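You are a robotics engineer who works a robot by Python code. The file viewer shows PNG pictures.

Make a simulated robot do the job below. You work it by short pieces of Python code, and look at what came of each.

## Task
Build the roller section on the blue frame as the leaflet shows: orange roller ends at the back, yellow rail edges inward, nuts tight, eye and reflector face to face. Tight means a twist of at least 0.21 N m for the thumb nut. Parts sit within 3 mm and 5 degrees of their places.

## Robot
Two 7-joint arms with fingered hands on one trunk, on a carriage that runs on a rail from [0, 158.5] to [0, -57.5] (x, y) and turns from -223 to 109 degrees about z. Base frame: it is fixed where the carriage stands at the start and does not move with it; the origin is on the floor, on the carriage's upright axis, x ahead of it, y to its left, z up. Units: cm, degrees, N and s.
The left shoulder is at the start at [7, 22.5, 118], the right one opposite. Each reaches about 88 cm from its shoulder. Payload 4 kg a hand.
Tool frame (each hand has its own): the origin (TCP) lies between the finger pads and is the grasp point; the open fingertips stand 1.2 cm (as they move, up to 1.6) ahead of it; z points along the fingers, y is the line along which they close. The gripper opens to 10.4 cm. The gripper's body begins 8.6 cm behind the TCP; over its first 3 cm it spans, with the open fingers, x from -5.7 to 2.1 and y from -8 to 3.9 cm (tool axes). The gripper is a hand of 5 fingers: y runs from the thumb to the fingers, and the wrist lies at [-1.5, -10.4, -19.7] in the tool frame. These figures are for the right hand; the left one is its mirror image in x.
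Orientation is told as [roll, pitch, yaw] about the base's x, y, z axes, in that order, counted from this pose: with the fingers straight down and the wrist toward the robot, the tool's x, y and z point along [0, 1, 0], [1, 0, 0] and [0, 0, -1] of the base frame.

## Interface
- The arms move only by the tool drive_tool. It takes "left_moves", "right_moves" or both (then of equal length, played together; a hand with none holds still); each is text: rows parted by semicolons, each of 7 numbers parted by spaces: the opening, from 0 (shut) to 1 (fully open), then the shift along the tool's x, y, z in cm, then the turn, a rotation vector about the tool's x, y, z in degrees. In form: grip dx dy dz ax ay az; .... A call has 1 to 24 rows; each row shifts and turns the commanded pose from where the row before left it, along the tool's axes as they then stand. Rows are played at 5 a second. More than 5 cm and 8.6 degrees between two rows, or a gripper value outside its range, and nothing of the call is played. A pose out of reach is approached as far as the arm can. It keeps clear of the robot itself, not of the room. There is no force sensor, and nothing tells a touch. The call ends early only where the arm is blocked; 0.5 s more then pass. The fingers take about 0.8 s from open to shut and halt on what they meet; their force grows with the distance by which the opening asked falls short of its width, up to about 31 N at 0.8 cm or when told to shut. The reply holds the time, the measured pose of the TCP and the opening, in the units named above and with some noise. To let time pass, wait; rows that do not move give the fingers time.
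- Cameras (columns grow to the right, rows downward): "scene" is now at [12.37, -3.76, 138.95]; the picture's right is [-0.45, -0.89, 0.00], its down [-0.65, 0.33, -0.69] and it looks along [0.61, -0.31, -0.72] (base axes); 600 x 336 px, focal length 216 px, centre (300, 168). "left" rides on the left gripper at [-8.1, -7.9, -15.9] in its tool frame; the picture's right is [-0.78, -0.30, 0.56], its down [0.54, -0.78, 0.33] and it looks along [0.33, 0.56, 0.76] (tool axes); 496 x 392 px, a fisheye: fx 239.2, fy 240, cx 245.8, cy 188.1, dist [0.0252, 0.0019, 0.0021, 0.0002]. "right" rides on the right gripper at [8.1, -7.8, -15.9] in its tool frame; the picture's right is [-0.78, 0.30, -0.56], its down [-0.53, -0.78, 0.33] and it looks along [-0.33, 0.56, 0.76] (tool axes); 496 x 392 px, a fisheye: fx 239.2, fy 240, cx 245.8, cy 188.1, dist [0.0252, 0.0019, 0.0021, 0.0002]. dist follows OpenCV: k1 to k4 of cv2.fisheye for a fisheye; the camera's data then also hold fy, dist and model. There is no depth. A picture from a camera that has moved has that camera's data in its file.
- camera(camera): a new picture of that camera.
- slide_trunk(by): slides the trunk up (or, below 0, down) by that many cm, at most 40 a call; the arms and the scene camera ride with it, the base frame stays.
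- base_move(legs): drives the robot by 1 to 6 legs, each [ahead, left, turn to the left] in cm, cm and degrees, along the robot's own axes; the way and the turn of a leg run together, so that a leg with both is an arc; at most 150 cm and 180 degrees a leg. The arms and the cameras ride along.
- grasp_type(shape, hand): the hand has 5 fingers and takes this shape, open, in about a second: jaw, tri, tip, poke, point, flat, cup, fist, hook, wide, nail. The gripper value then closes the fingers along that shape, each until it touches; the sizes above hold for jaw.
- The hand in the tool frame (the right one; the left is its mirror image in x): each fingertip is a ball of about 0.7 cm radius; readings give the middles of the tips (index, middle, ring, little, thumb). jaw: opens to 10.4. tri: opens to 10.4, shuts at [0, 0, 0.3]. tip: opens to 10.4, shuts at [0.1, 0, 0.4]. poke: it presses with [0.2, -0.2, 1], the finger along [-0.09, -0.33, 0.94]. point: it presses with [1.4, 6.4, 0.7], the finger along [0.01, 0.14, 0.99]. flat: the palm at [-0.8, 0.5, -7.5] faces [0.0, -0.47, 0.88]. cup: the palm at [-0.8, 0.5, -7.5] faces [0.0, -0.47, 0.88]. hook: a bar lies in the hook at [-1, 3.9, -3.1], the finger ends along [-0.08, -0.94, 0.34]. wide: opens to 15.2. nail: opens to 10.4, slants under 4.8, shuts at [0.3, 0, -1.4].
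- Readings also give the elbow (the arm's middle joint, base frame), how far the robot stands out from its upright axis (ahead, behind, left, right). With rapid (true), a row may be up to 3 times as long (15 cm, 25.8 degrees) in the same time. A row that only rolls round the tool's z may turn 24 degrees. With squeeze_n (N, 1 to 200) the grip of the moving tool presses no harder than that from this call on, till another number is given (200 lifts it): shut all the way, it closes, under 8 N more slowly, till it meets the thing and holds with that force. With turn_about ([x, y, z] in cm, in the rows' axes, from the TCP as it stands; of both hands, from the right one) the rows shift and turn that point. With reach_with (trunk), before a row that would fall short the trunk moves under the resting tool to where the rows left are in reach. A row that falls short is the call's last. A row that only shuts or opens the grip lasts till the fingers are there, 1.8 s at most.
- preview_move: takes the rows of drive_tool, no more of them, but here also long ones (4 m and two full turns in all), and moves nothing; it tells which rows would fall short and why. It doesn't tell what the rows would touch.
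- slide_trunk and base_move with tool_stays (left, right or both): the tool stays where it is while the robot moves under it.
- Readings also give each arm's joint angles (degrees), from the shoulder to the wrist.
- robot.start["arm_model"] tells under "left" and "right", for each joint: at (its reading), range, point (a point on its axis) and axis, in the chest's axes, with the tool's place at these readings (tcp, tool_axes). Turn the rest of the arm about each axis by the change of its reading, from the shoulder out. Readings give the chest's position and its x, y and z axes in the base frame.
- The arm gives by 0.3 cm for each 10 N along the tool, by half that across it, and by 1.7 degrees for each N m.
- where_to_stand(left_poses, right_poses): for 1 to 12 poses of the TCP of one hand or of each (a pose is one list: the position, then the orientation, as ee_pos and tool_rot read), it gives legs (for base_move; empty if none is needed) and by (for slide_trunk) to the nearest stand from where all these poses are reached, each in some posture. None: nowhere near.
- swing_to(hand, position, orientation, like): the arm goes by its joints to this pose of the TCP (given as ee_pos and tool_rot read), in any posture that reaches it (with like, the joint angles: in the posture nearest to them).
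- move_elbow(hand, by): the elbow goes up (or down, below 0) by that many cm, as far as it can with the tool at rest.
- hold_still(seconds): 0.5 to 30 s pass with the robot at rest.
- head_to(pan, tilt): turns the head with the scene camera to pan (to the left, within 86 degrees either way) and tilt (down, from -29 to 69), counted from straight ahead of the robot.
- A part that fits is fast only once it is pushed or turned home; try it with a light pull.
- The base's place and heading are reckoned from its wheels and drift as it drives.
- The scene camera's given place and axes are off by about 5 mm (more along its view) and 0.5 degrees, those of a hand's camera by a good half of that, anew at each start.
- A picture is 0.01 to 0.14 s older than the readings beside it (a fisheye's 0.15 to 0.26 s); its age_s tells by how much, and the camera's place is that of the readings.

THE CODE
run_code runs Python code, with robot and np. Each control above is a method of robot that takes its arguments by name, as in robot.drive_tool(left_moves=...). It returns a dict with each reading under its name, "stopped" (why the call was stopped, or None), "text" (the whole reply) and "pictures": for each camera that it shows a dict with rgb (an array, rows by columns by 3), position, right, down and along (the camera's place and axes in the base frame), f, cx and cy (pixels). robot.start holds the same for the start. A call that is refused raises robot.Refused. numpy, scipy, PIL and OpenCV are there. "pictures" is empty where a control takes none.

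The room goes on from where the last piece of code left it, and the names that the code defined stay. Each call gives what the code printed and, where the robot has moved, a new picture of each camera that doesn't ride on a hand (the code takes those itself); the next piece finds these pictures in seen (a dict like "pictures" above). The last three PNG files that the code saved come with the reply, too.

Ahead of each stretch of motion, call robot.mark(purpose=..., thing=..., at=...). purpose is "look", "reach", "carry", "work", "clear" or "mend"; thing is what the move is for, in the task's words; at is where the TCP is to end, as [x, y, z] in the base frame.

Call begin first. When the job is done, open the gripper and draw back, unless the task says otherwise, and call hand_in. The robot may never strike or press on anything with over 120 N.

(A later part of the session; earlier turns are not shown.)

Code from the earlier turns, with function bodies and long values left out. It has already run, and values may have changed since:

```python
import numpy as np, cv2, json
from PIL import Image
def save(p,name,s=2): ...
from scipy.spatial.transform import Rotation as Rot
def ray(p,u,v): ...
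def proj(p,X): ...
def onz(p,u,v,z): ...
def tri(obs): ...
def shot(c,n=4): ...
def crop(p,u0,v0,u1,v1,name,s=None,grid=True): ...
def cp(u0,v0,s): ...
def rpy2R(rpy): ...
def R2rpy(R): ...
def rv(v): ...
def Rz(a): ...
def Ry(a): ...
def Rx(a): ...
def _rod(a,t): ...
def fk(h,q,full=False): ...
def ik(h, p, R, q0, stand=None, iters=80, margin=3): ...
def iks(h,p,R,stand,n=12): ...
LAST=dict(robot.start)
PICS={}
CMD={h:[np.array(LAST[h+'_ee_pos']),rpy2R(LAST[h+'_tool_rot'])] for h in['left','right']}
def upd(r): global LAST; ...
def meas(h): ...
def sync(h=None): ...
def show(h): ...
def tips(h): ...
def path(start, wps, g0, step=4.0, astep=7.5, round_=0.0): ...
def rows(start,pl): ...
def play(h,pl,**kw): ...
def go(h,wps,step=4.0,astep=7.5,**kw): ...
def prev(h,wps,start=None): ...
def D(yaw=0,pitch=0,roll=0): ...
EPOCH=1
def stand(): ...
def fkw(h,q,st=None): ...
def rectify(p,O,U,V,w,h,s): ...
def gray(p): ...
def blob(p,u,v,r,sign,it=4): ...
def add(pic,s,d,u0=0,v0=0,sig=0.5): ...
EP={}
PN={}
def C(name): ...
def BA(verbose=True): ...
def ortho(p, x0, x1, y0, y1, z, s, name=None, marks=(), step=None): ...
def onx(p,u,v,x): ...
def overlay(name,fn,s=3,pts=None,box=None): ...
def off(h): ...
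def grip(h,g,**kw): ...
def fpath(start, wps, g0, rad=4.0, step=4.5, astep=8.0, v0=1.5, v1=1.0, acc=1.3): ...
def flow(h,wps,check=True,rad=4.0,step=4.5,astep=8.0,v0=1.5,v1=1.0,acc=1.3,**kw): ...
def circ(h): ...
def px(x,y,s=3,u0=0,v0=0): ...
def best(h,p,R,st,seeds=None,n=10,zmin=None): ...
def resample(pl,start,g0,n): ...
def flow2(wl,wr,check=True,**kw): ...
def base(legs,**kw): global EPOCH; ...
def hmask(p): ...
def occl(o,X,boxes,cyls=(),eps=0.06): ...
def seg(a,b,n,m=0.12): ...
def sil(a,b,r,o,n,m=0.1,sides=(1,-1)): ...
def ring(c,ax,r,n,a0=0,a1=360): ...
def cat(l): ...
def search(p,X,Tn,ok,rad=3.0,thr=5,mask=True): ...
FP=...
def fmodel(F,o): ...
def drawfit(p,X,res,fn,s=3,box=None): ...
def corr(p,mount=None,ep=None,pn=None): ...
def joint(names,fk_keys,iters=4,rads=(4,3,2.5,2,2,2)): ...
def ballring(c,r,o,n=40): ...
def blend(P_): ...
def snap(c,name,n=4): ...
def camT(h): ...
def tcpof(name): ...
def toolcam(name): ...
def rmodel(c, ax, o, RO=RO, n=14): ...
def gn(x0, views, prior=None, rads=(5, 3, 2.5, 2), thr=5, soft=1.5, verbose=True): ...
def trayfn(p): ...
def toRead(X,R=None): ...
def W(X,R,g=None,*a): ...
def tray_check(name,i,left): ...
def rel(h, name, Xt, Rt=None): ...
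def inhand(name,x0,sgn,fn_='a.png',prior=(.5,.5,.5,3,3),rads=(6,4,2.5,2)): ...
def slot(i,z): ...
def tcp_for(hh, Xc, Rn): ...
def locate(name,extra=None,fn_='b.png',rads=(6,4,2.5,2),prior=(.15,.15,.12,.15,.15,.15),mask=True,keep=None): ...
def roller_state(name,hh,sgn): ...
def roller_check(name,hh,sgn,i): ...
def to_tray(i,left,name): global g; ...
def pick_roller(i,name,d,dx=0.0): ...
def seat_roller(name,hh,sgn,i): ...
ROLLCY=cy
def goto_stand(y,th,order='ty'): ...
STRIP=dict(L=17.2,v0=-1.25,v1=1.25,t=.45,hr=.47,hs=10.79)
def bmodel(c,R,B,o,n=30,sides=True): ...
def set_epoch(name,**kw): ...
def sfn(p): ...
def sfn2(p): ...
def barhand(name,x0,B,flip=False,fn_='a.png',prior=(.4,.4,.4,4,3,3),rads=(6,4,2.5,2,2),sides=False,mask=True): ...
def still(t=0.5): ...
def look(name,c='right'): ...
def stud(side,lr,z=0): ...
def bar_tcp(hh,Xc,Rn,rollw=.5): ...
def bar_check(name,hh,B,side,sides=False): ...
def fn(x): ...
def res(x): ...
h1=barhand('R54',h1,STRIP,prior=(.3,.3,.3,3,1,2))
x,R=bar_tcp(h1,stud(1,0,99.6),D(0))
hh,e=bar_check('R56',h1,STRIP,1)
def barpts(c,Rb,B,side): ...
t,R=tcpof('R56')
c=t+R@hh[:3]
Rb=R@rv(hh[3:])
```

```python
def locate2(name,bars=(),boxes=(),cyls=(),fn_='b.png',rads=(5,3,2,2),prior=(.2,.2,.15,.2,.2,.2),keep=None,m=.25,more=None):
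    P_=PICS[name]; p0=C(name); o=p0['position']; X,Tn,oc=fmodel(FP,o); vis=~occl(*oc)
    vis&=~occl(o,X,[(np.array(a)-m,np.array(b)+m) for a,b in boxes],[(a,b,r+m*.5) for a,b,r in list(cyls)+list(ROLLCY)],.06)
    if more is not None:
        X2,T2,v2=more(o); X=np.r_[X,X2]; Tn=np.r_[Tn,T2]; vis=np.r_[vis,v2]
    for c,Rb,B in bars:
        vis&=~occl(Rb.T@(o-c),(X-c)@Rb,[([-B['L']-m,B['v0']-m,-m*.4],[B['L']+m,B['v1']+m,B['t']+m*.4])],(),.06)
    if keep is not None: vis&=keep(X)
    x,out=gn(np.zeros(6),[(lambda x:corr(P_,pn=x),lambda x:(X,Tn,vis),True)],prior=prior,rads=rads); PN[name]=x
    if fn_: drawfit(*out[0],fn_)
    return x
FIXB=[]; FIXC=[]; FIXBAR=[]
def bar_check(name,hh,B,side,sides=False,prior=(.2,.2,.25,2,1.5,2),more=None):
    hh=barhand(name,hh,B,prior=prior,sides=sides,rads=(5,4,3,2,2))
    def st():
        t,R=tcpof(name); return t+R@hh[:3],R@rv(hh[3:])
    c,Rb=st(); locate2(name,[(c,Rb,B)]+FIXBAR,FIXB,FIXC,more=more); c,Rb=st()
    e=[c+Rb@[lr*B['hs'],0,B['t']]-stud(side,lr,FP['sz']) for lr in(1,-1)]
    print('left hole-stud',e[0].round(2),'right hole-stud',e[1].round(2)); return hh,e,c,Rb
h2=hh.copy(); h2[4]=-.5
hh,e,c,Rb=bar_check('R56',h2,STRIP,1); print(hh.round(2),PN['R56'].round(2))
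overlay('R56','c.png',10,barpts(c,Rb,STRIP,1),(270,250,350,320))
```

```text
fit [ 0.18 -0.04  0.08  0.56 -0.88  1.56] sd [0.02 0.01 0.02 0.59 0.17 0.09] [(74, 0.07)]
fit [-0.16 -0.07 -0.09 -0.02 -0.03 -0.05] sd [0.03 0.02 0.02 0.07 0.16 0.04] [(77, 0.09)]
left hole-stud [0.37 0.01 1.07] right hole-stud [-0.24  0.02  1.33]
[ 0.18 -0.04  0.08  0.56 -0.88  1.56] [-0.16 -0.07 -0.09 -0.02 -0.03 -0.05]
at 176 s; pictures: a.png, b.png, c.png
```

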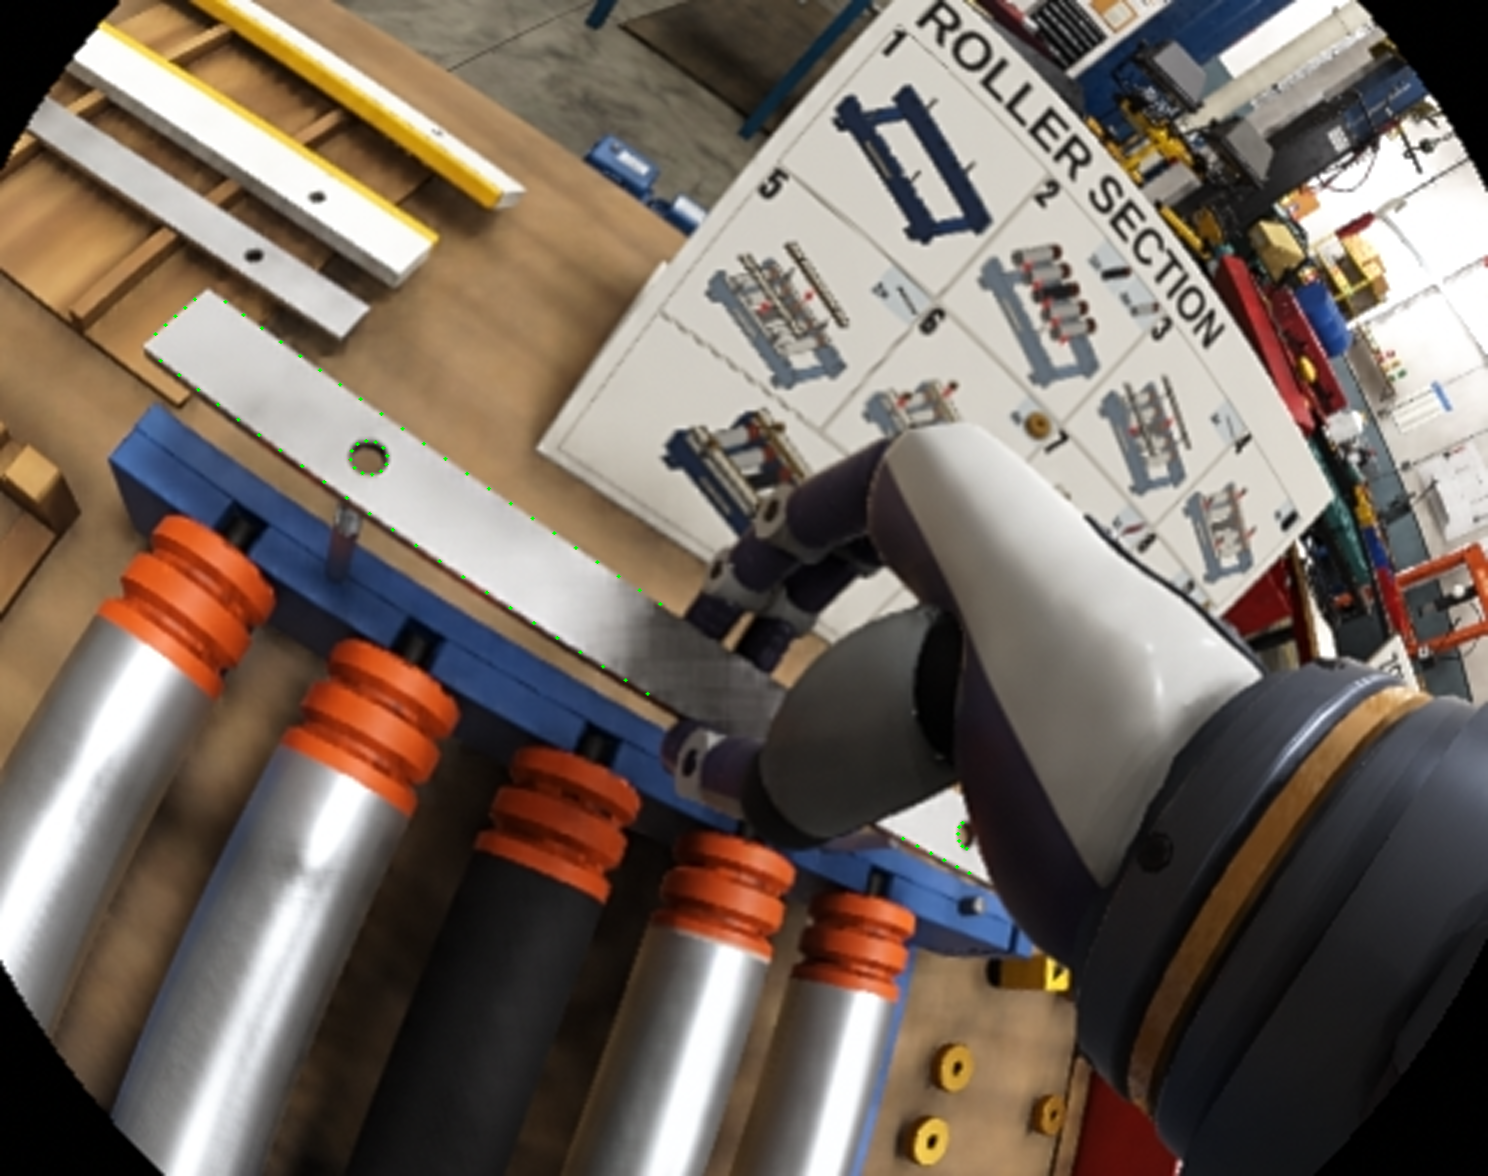

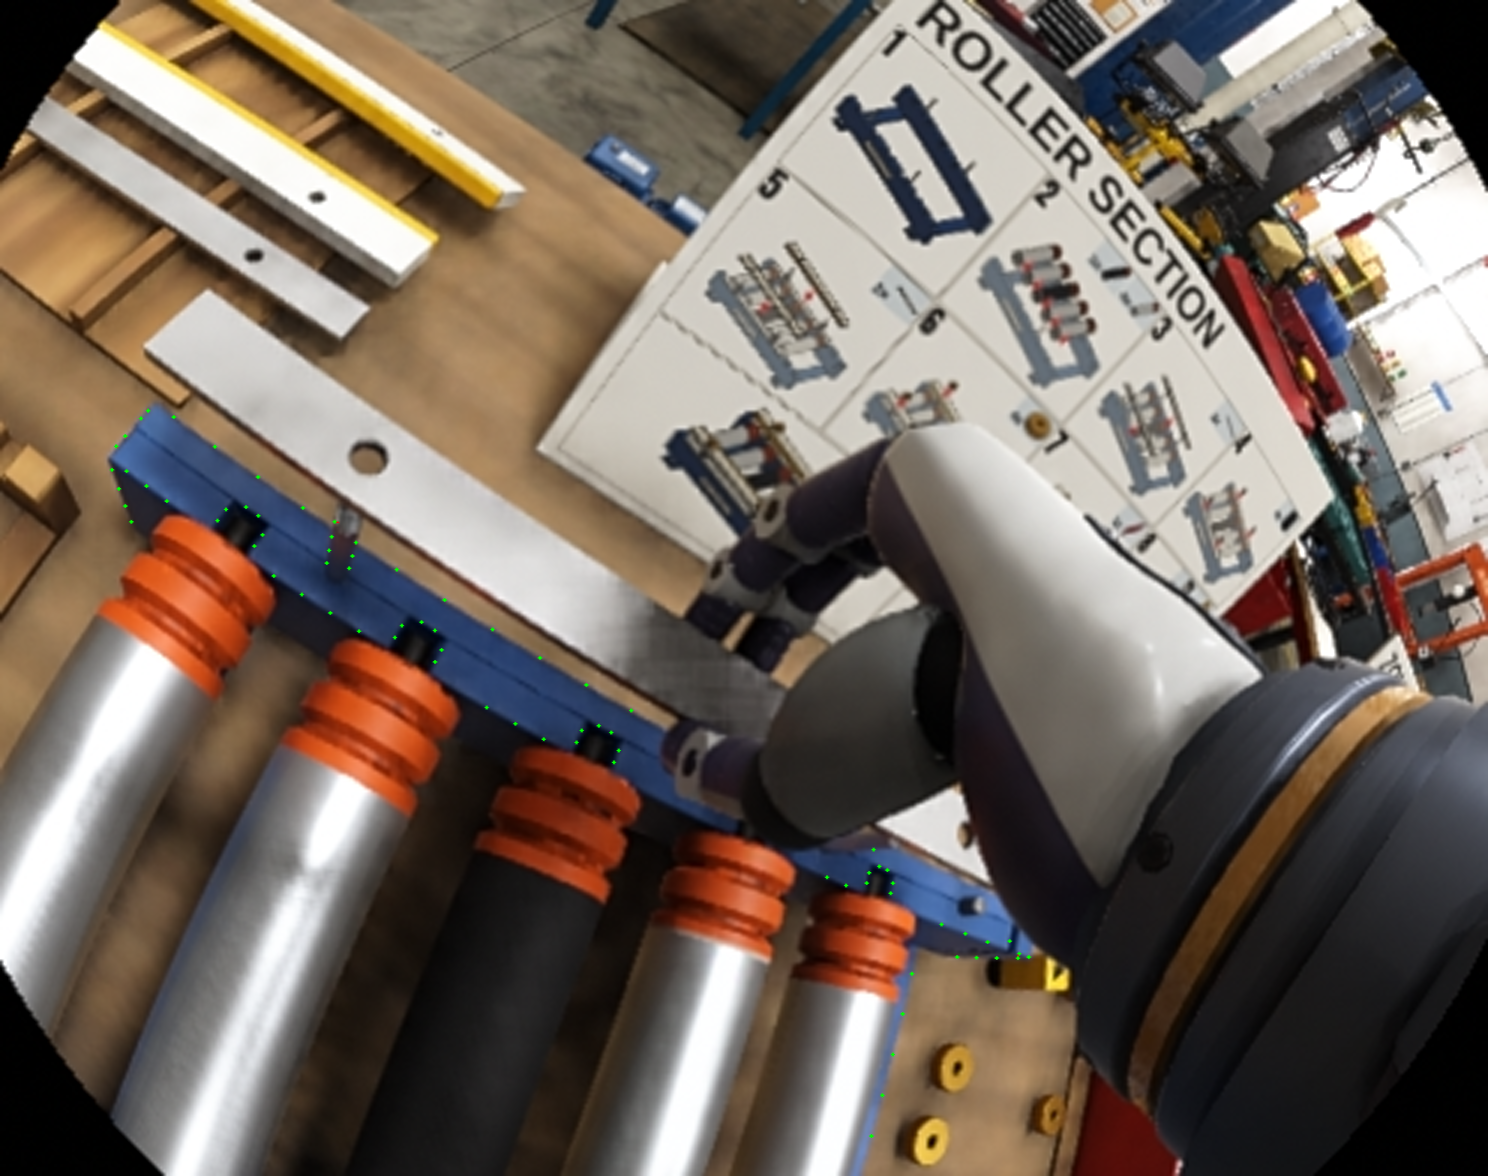

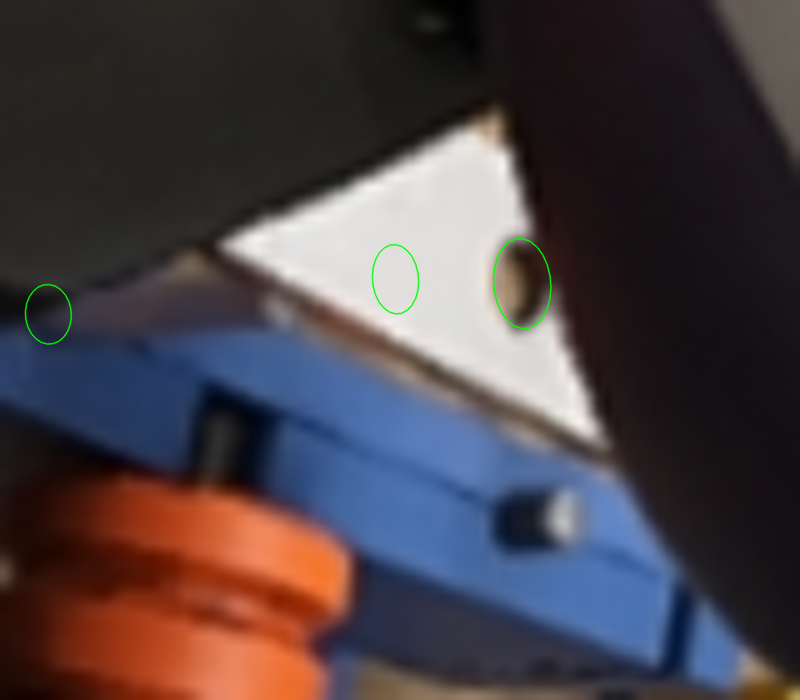

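```python
def bar_goal(name,hh,side,ztop,tilt=None,dx=(0,0,0)):
    # tilt: degrees by which the left end is lower (None: keep)
    t,R=tcpof(name); Rb=R@rv(hh[3:]); u=Rb[:,0]
    tl=-np.degrees(np.arcsin(u[2])) if tilt is None else tilt
    ud=np.array([0,np.cos(np.radians(tl)),-np.sin(np.radians(tl))])
    ax=np.cross(u,ud); Q=rv(np.degrees(ax))
    Rn=Q@R; Xc=stud(side,0,ztop)+dx
    return rel('right',name,Xc-Rn@(hh[:3]),Rn)
x,R=bar_goal('R56',hh,1,99.1); print(x-CMD['right'][0],np.degrees(Rot.from_matrix(R@CMD['right'][1].T).as_rotvec()))
flow('right',[(x,R,0.165)],step=.4,astep=.8,v0=.3,v1=.2,acc=.1)
look('R57'); show('right')
hh,e,c,Rb=bar_check('R57',hh,STRIP,1); print(hh.round(2),PN['R57'].round(2))
overlay('R57','c.png',10,barpts(c,Rb,STRIP,1),(85,135,155,205))
```

```text
[-0.06363132 -0.01793463 -0.8000995 ] [0.0065702  0.00898279 1.62262947]
right t 177.6 pos [ 72.42 -47.87  99.11] rot [0.1, -0.7, 1.2] gap 2.11 | meas-cmd [0.14 0.18 0.19] [-0.46 -0.28 -0.07] 
   q [104.1, 89.4, -103.4, 99.4, 65.1, -61.7, 44.4] elbow [35.36, -68.19, 118.34] chest [-0.02, -23.61, 118.25]
fit [ 0.12 -0.05  0.07  0.39 -0.82 -0.52] sd [0.02 0.02 0.03 0.62 0.17 0.09] [(71, 0.08)]
fit [-0.13 -0.05 -0.03  0.08 -0.09  0.03] sd [0.02 0.02 0.03 0.08 0.16 0.04] [(62, 0.15)]
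left hole-stud [-0.45  0.02  0.21] right hole-stud [0.2  0.02 0.42]
[ 0.12 -0.05  0.07  0.39 -0.82 -0.52] [-0.13 -0.05 -0.03  0.08 -0.09  0.03]
at 178 s; pictures: scene, a.png, b.png, c.png
```

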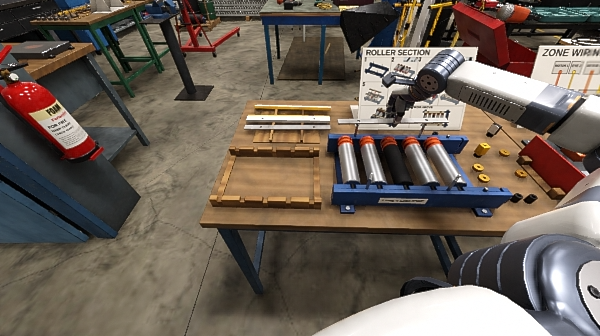

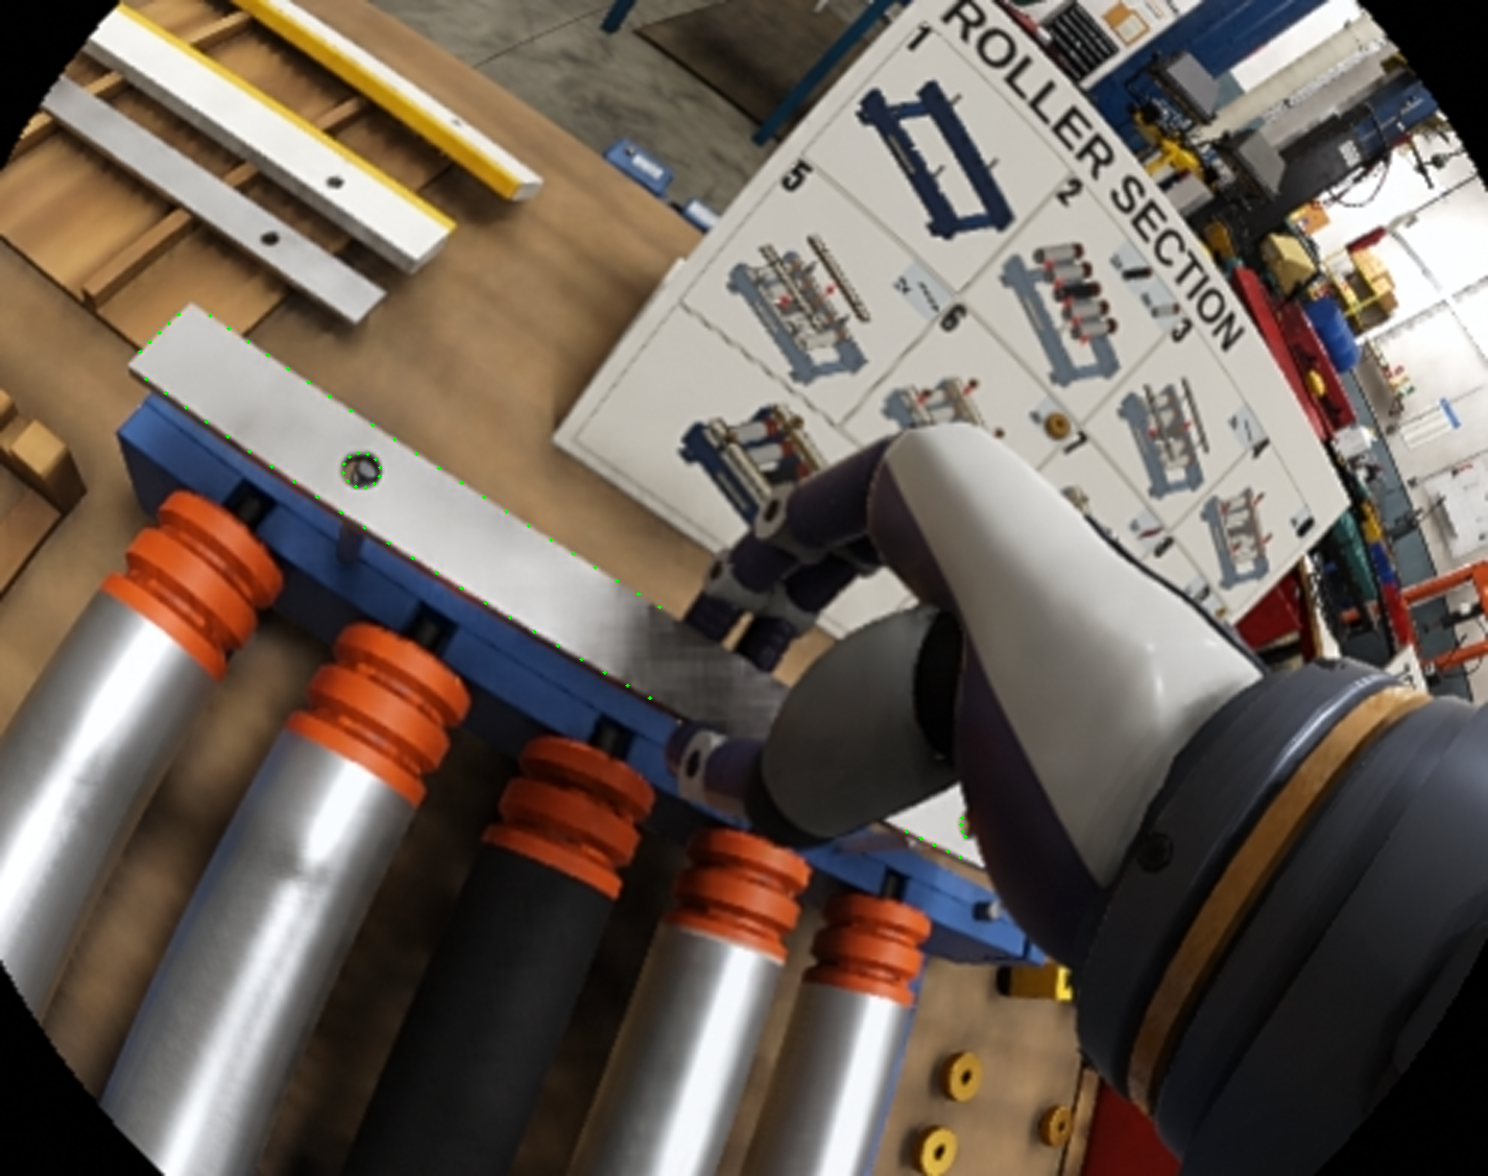

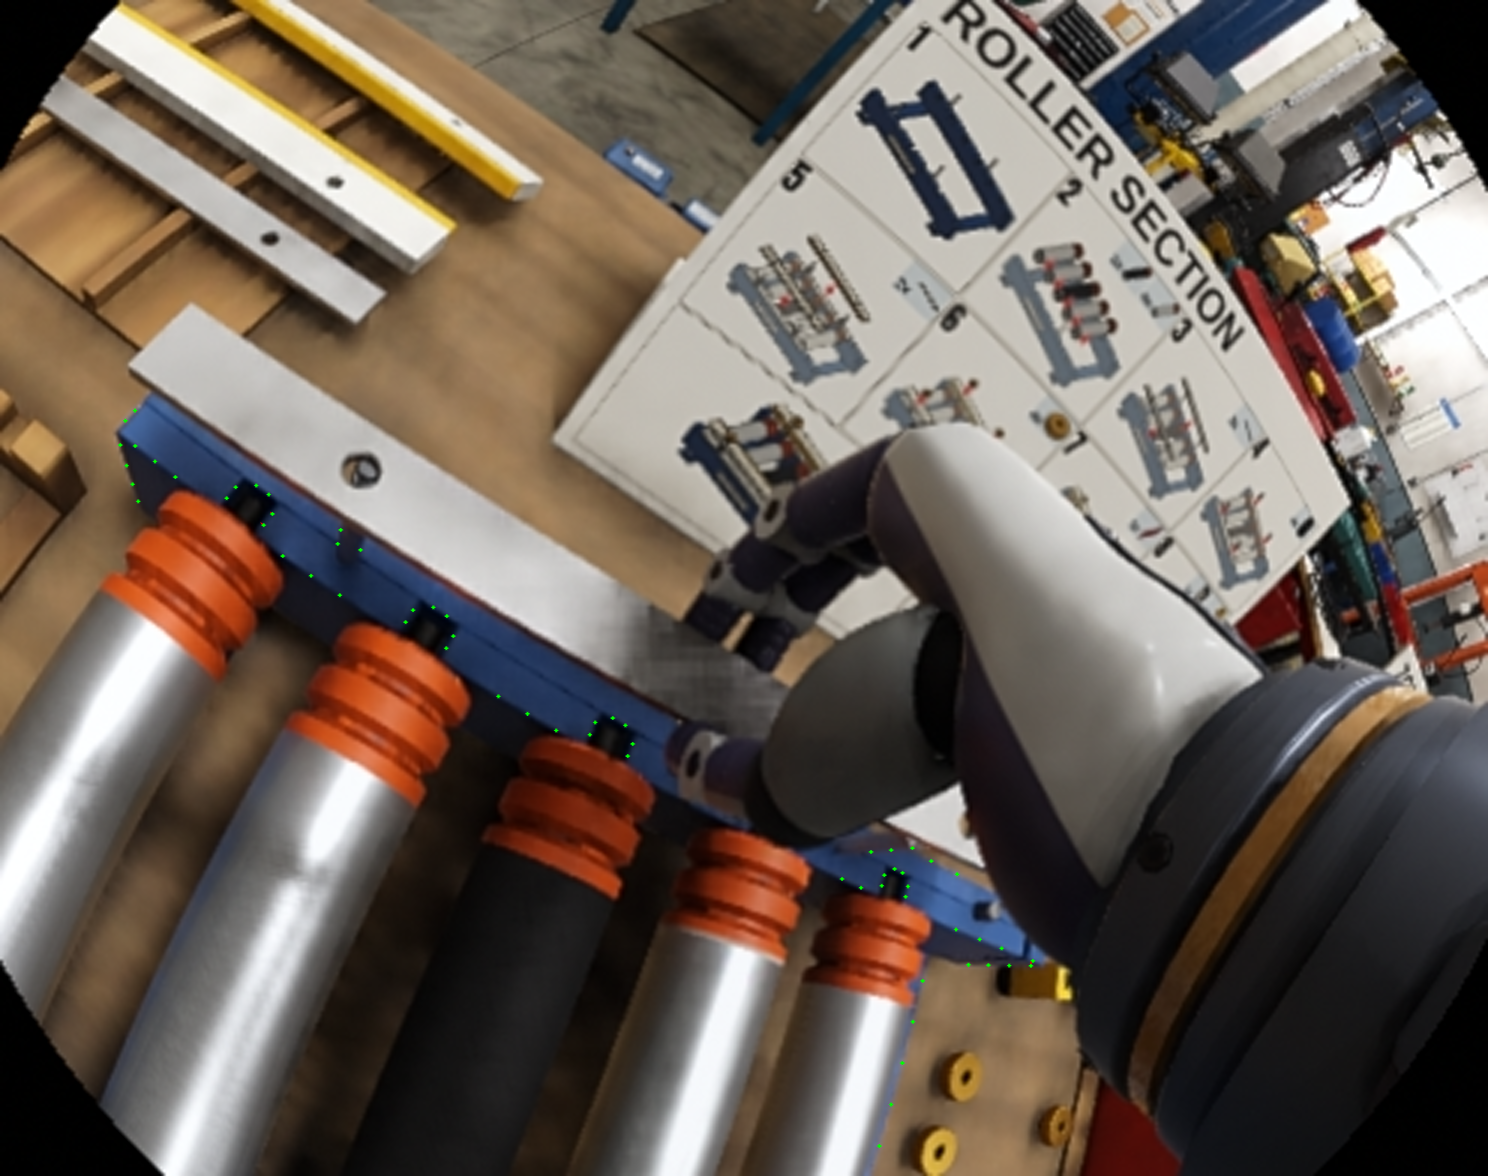

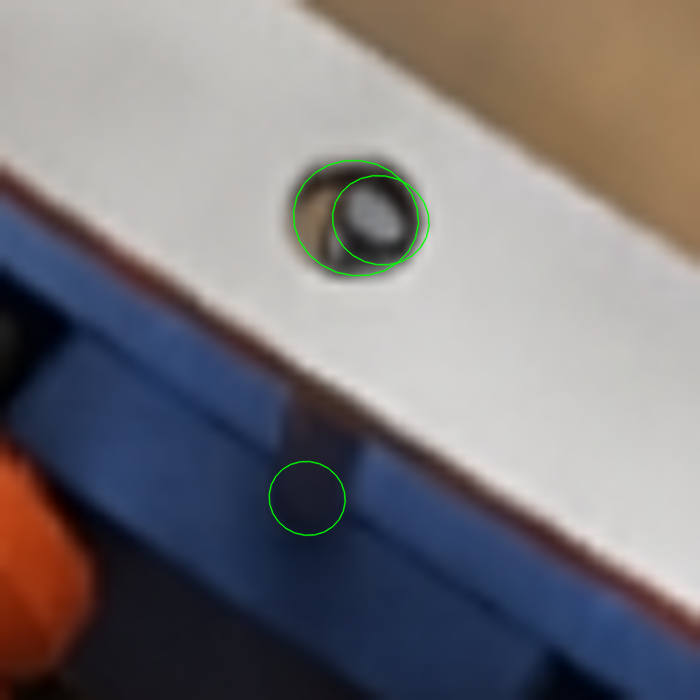

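```python
for i in range(4):
    n='R58_%d'%i; p=snap('right',n)
    hq=barhand(n,hh,STRIP,prior=(.2,.2,.25,2,1.5,2),rads=(6,4,3,2,2),fn_=None)
    print(p['read']['time'],p['read']['right_finger_gap'],np.array(p['read']['right_fingertips'])[[0,1,4]].tolist())
    if i==1: still(.5)
```

```text
fit [ 0.12 -0.05  0.07  0.37 -0.8  -0.53] sd [0.02 0.02 0.03 0.62 0.17 0.09] [(71, 0.08)]
177.6 2.11 [[0.91, 1.64, 0.4], [-0.87, 1.59, 0.29], [-0.08, -1.88, 0.26]]
fit [ 0.12 -0.05  0.07  0.4  -0.79 -0.52] sd [0.02 0.02 0.03 0.62 0.16 0.09] [(71, 0.08)]
177.6 2.11 [[0.91, 1.64, 0.4], [-0.87, 1.59, 0.29], [-0.08, -1.88, 0.26]]
fit [ 0.11 -0.06  0.06  0.43 -0.79 -0.52] sd [0.02 0.02 0.03 0.62 0.16 0.09] [(71, 0.07)]
178.1 2.11 [[0.91, 1.64, 0.4], [-0.87, 1.59, 0.29], [-0.08, -1.88, 0.26]]
fit [ 0.11 -0.06  0.06  0.4  -0.78 -0.52] sd [0.02 0.02 0.03 0.62 0.17 0.09] [(71, 0.08)]
178.1 2.11 [[0.91, 1.64, 0.4], [-0.87, 1.59, 0.29], [-0.08, -1.88, 0.26]]
at 178 s; pictures: scene
```

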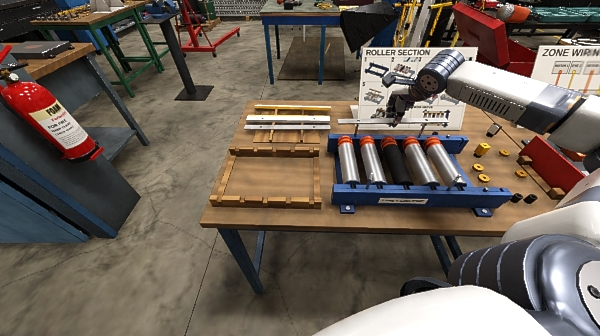

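```python
x,R=bar_goal('R57',hh,1,98.95); print(x-CMD['right'][0],np.degrees(Rot.from_matrix(R@CMD['right'][1].T).as_rotvec()))
flow('right',[(x,R,0.165)],step=.25,astep=.5,v0=.15,v1=.1,acc=.08)
still(.8); snap('right','R59'); show('right')
hh,e,c,Rb=bar_check('R59',hh,STRIP,1); print(hh.round(2),PN['R59'].round(2))
overlay('R59','a.png',10,barpts(c,Rb,STRIP,1),(85,125,155,195))
overlay('R59','b.png',10,barpts(c,Rb,STRIP,1),(270,250,350,320))
```

```text
[ 0.12874548 -0.02802718 -0.06139891] [-0.00942875 -0.00806707 -1.72552347]
right t 180.0 pos [ 72.51 -47.9   98.98] rot [0.3, -0.7, -0.1] gap 2.09 | meas-cmd [0.1  0.17 0.12] [-0.25 -0.26  0.36] 
   q [103.9, 89.1, -103.4, 99.2, 64.4, -62.2, 46.1] elbow [35.94, -68.44, 118.37] chest [-0.02, -23.61, 118.25]
fit [ 0.16 -0.04  0.06  0.6   0.41  0.66] sd [0.02 0.02 0.03 0.69 0.17 0.09] [(75, 0.33)]
fit [-0.05 -0.11  0.04 -0.12  0.03 -0.06] sd [0.02 0.02 0.03 0.09 0.17 0.04] [(66, 0.1)]
left hole-stud [0.24 0.03 0.42] right hole-stud [-0.07  0.03  0.19]
[ 0.16 -0.04  0.06  0.6   0.41  0.66] [-0.05 -0.11  0.04 -0.12  0.03 -0.06]
at 180 s; pictures: scene, a.png, b.png
```

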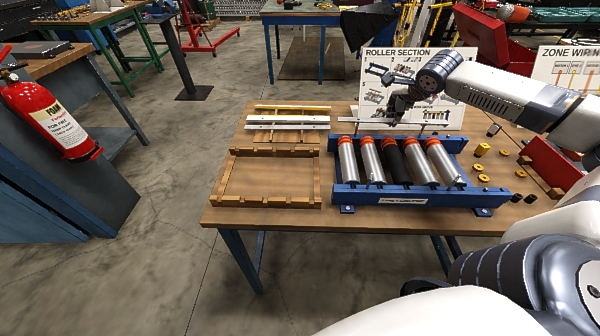

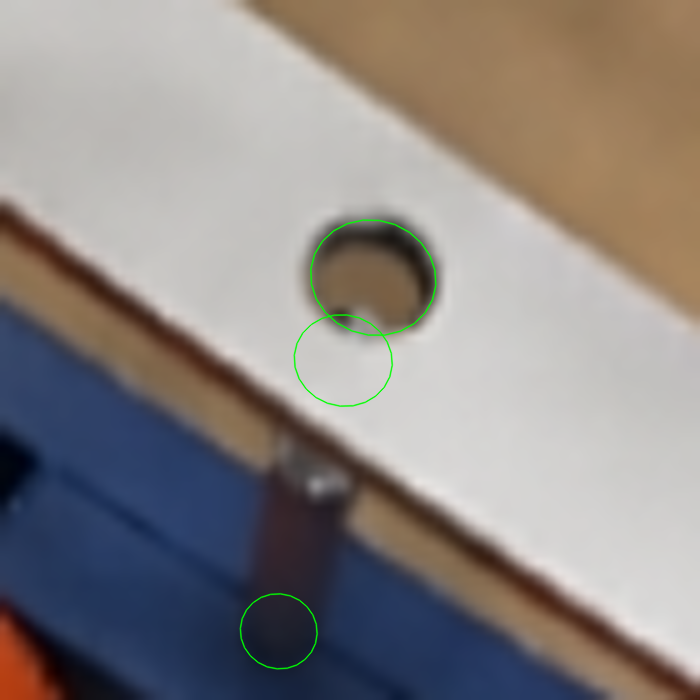

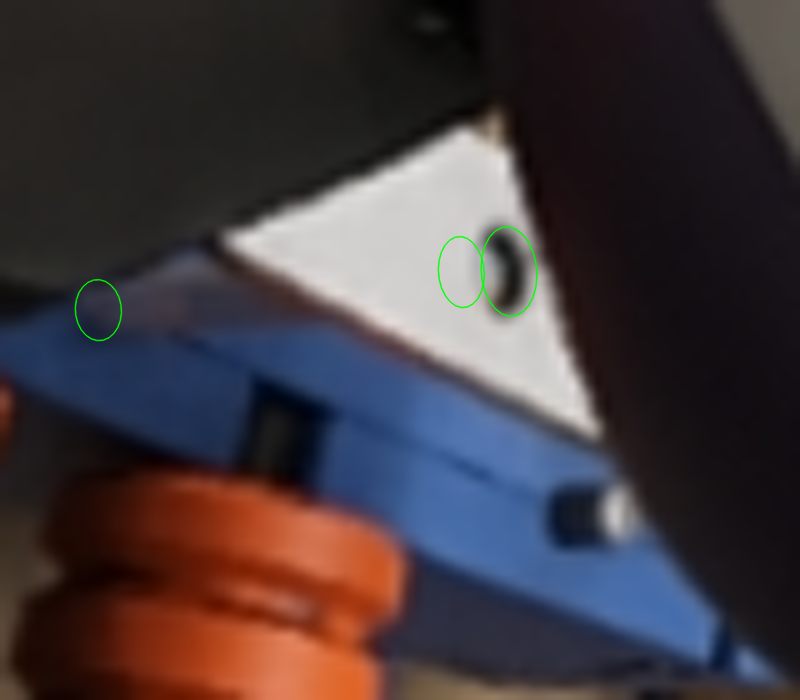

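```python
for s in([.14,-.05,.07,.4,.4,.66],[.14,-.05,.2,.4,1,.9],[.14,-.05,.0,.4,0,.3],[.2,-.1,.3,3,1,.9]):
    hq=barhand('R59',np.array(s),STRIP,prior=(.2,.2,.4,4,3,3),rads=(5,4,3,2,2,2,2),fn_=None)
hq=barhand('R59',hq,STRIP,prior=(.2,.2,.4,4,3,3),rads=(3,2,2,2),fn_='a.png')
print(LAST['right_fingertips'])
ims=[cv2.resize(PICS[n]['rgb'][170:290,200:340],None,fx=5,fy=5,interpolation=cv2.INTER_CUBIC) for n in('R54','R56','R57','R59')]
Image.fromarray(np.vstack([np.hstack(ims[:2]),np.hstack(ims[2:])])).save('b.png')
```

```text
fit [ 0.16 -0.02  0.12  0.57  0.57  0.64] sd [0.02 0.01 0.02 0.61 0.16 0.09] [(77, 0.08)]
fit [ 0.16 -0.02  0.12  0.57  0.58  0.64] sd [0.02 0.01 0.02 0.61 0.16 0.09] [(77, 0.07)]
fit [ 0.16 -0.02  0.12  0.59  0.57  0.64] sd [0.02 0.01 0.02 0.61 0.16 0.09] [(77, 0.08)]
fit [ 0.16 -0.02  0.12  0.63  0.57  0.64] sd [0.02 0.01 0.02 0.61 0.16 0.09] [(77, 0.07)]
fit [ 0.16 -0.02  0.12  0.6   0.57  0.64] sd [0.02 0.01 0.02 0.61 0.16 0.09] [(77, 0.07)]
[[0.91, 1.64, 0.4], [-0.86, 1.59, 0.46], [-2.56, -0.49, -6.53], [-3.68, -0.56, -7.12], [0.02, -1.84, 0.34]]
at 180 s; pictures: a.png, b.png
```

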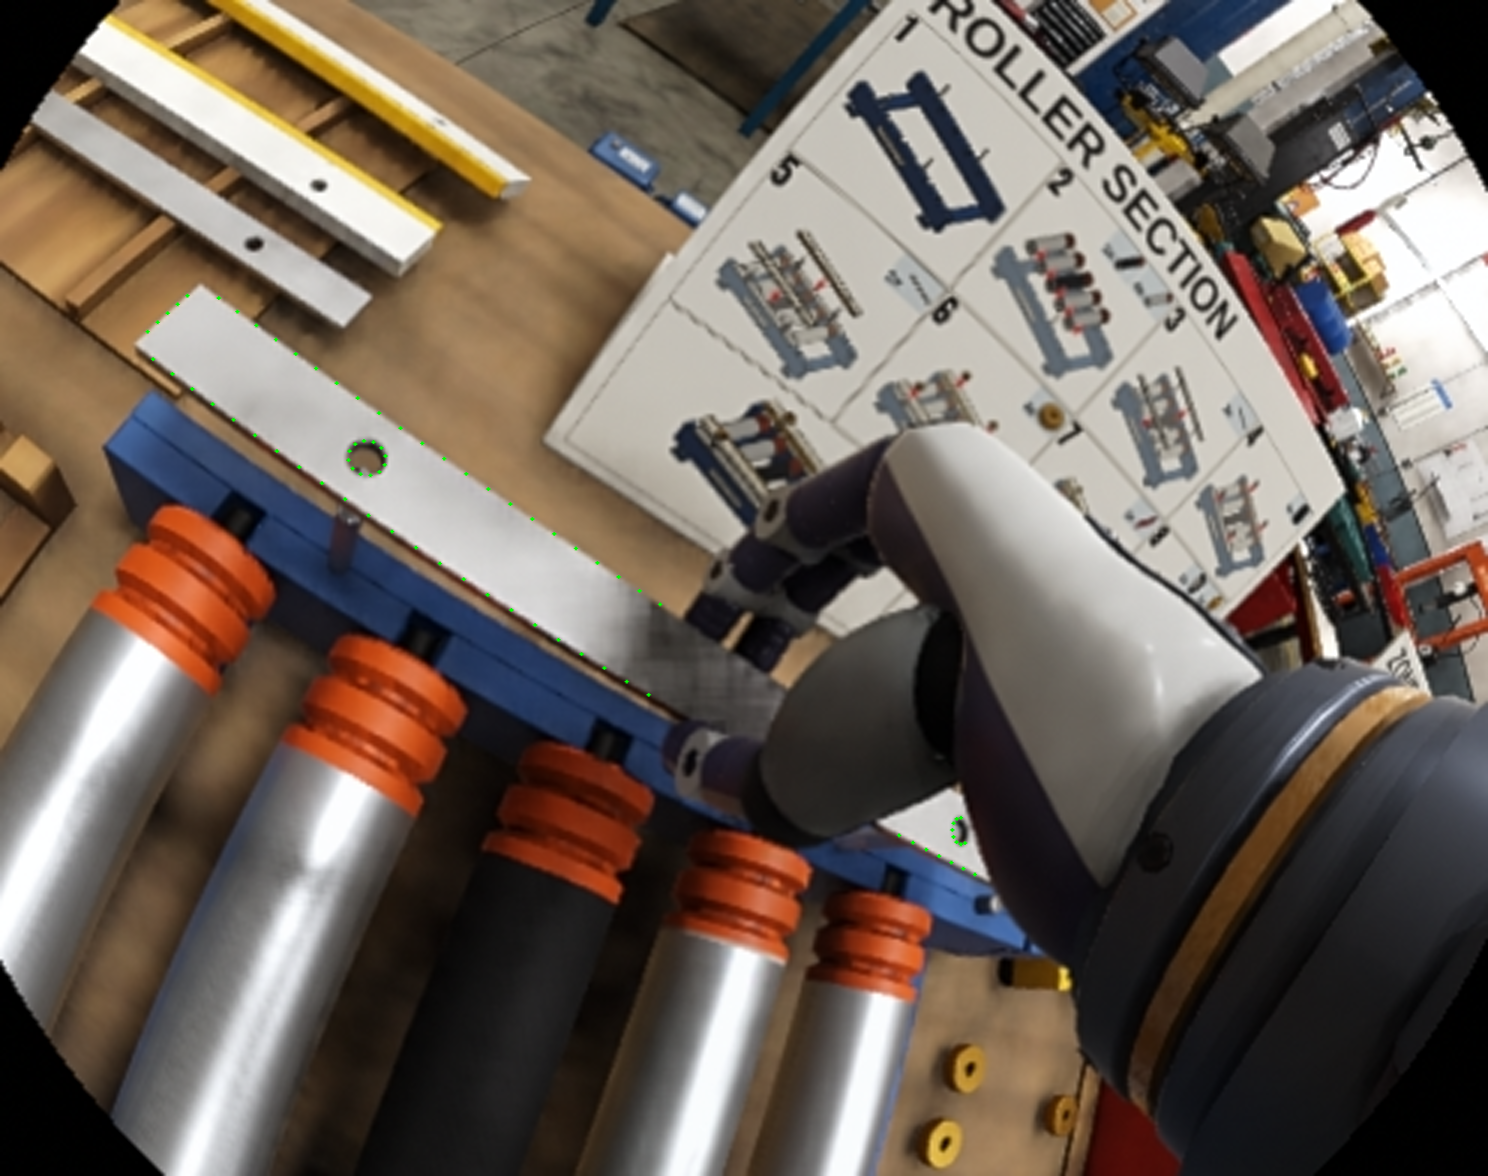

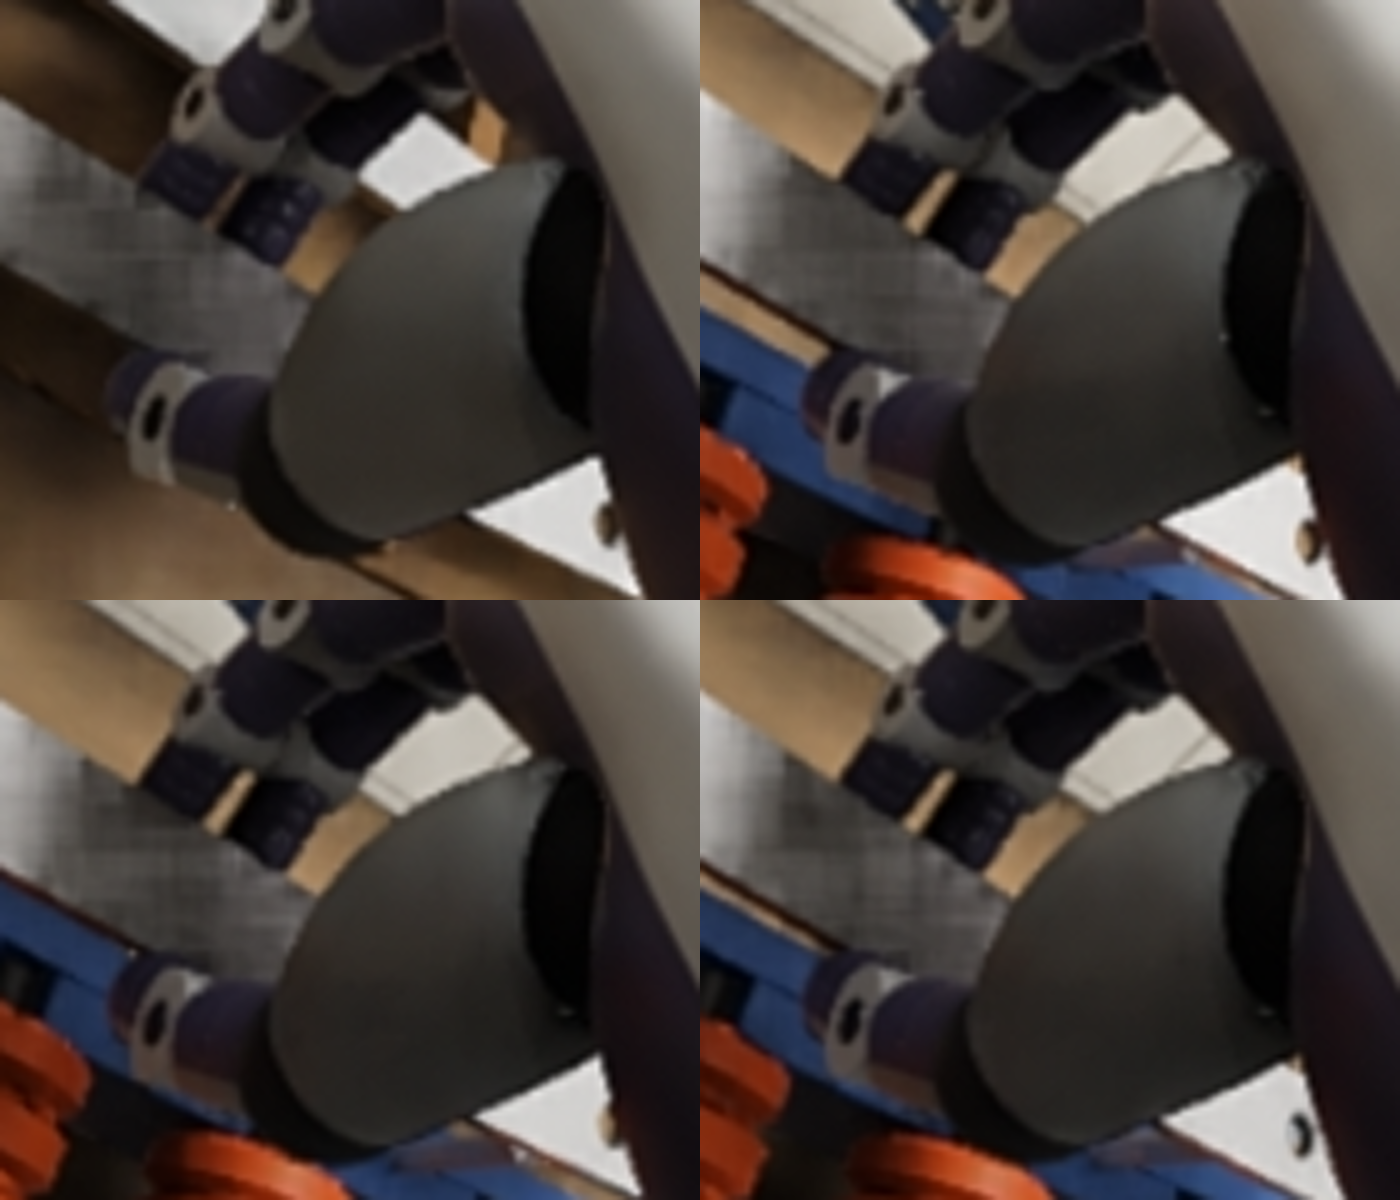

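```python
hh=hq.copy(); hq2=hq.copy(); hq2[5]=.45
x,R=bar_goal('R59',hq2,1,98.45); print(x-CMD['right'][0],np.degrees(Rot.from_matrix(R@CMD['right'][1].T).as_rotvec()))
x0=CMD['right'][0]
flow('right',[([x[0],x[1],x0[2]-.05],R,0.165,.05),(x,R,0.165)],step=.2,astep=.4,v0=.1,v1=.1,acc=.08)
still(.5); snap('right','R60'); show('right')
hh,e,c,Rb=bar_check('R60',hh,STRIP,1,prior=(.2,.2,.4,4,3,3)); print(hh.round(2),PN['R60'].round(2))
overlay('R60','a.png',10,barpts(c,Rb,STRIP,1),(85,125,155,195))
overlay('R60','b.png',10,barpts(c,Rb,STRIP,1),(270,250,350,320))
```

```text
[-0.10363404 -0.03164806 -0.49784664] [ 0.00147535 -0.01241915  0.62973344]
right t 181.8 pos [ 72.44 -48.09  98.47] rot [0.3, -0.6, 0.2] gap 2.08 | meas-cmd [0.13 0.02 0.11] [-0.25 -0.15  0.03] 
   q [103.3, 89.5, -103.6, 99.4, 64.4, -61.2, 45.7] elbow [35.68, -68.3, 118.25] chest [-0.02, -23.61, 118.25]
fit [ 0.14 -0.04  0.06  0.84  1.38  0.21] sd [0.02 0.01 0.02 0.6  0.16 0.09] [(77, 0.08)]
fit [-0.07 -0.02  0.04 -0.1  -0.    0.07] sd [0.02 0.02 0.02 0.09 0.18 0.04] [(54, 0.12)]
left hole-stud [-0.06 -0.1   0.07] right hole-stud [-0.03 -0.1  -0.53]
[ 0.14 -0.04  0.06  0.84  1.38  0.21] [-0.07 -0.02  0.04 -0.1  -0.    0.07]
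at 182 s; pictures: scene, a.png, b.png
```

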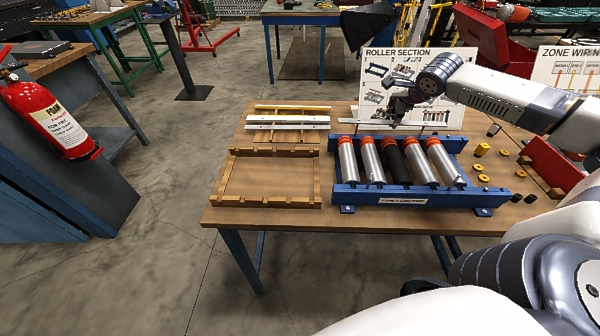

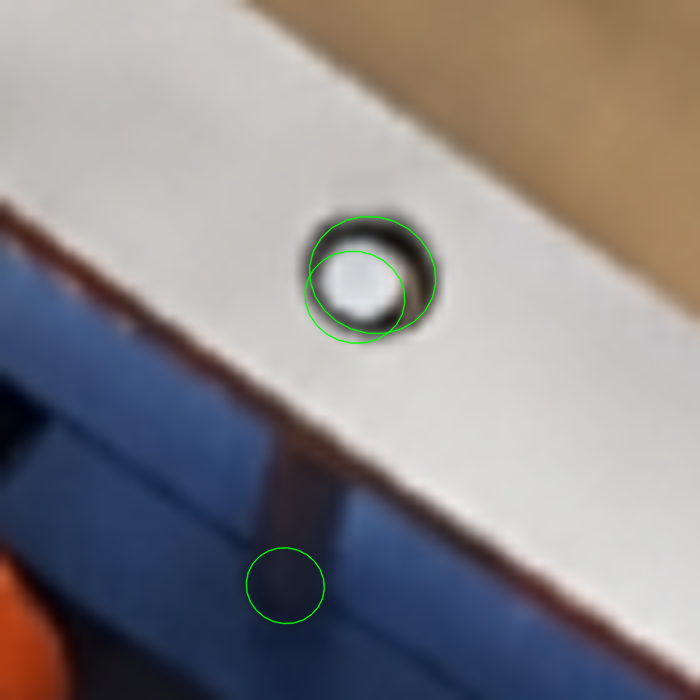

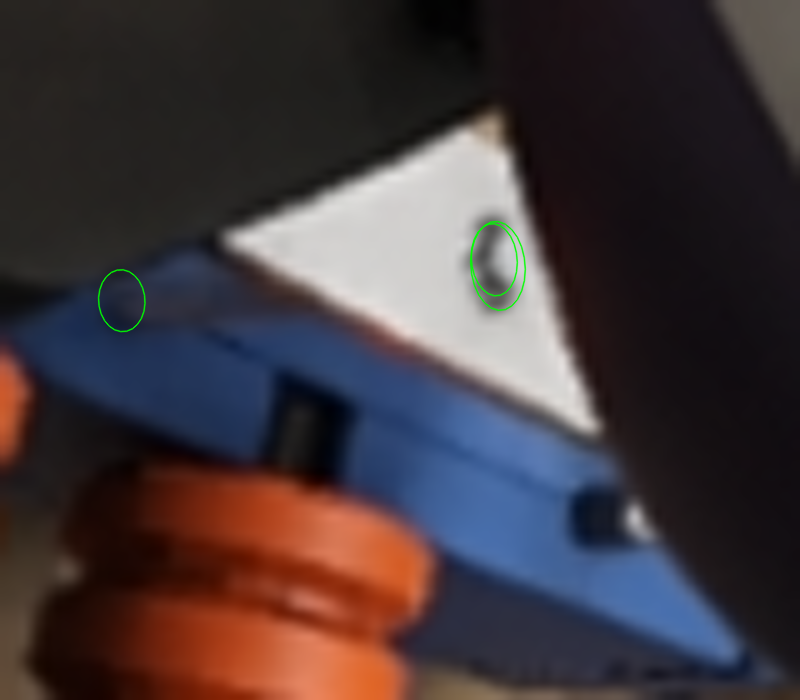

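```python
x0,R0_=CMD['right']; R=Rx(-.5)@R0_
flow('right',[(x0+[.03,.1,-.3],R,0.165,.1),(x0+[.03,.1,-1.3],R,0.165)],step=.35,astep=.6,v0=.1,v1=.2,acc=.08)
still(.5); snap('right','R61'); show('right')
hh,e,c,Rb=bar_check('R61',hh,STRIP,1,prior=(.2,.2,.4,4,3,3)); print(hh.round(2),PN['R61'].round(2))
```

```text
right t 183.9 pos [ 72.42 -48.04  97.24] rot [-0.1, -0.6, 0.1] gap 2.08 | meas-cmd [ 0.08 -0.03  0.18] [-0.15 -0.15 -0.07] 
   q [101.8, 89.1, -104.4, 99.5, 62.9, -59.7, 47.2] elbow [35.69, -68.32, 118.29] chest [-0.02, -23.62, 118.25]
fit [ 0.15 -0.01  0.15  0.57  0.82  0.27] sd [0.02 0.01 0.02 0.62 0.17 0.09] [(76, 0.06)]
fit [-0.1   0.02 -0.01 -0.13 -0.08  0.07] sd [0.02 0.02 0.03 0.1  0.17 0.04] [(48, 0.1)]
left hole-stud [-0.05  0.03 -1.51] right hole-stud [-0.04  0.02 -1.72]
[ 0.15 -0.01  0.15  0.57  0.82  0.27] [-0.1   0.02 -0.01 -0.13 -0.08  0.07]
at 184 s; pictures: scene, a.png, b.png
```

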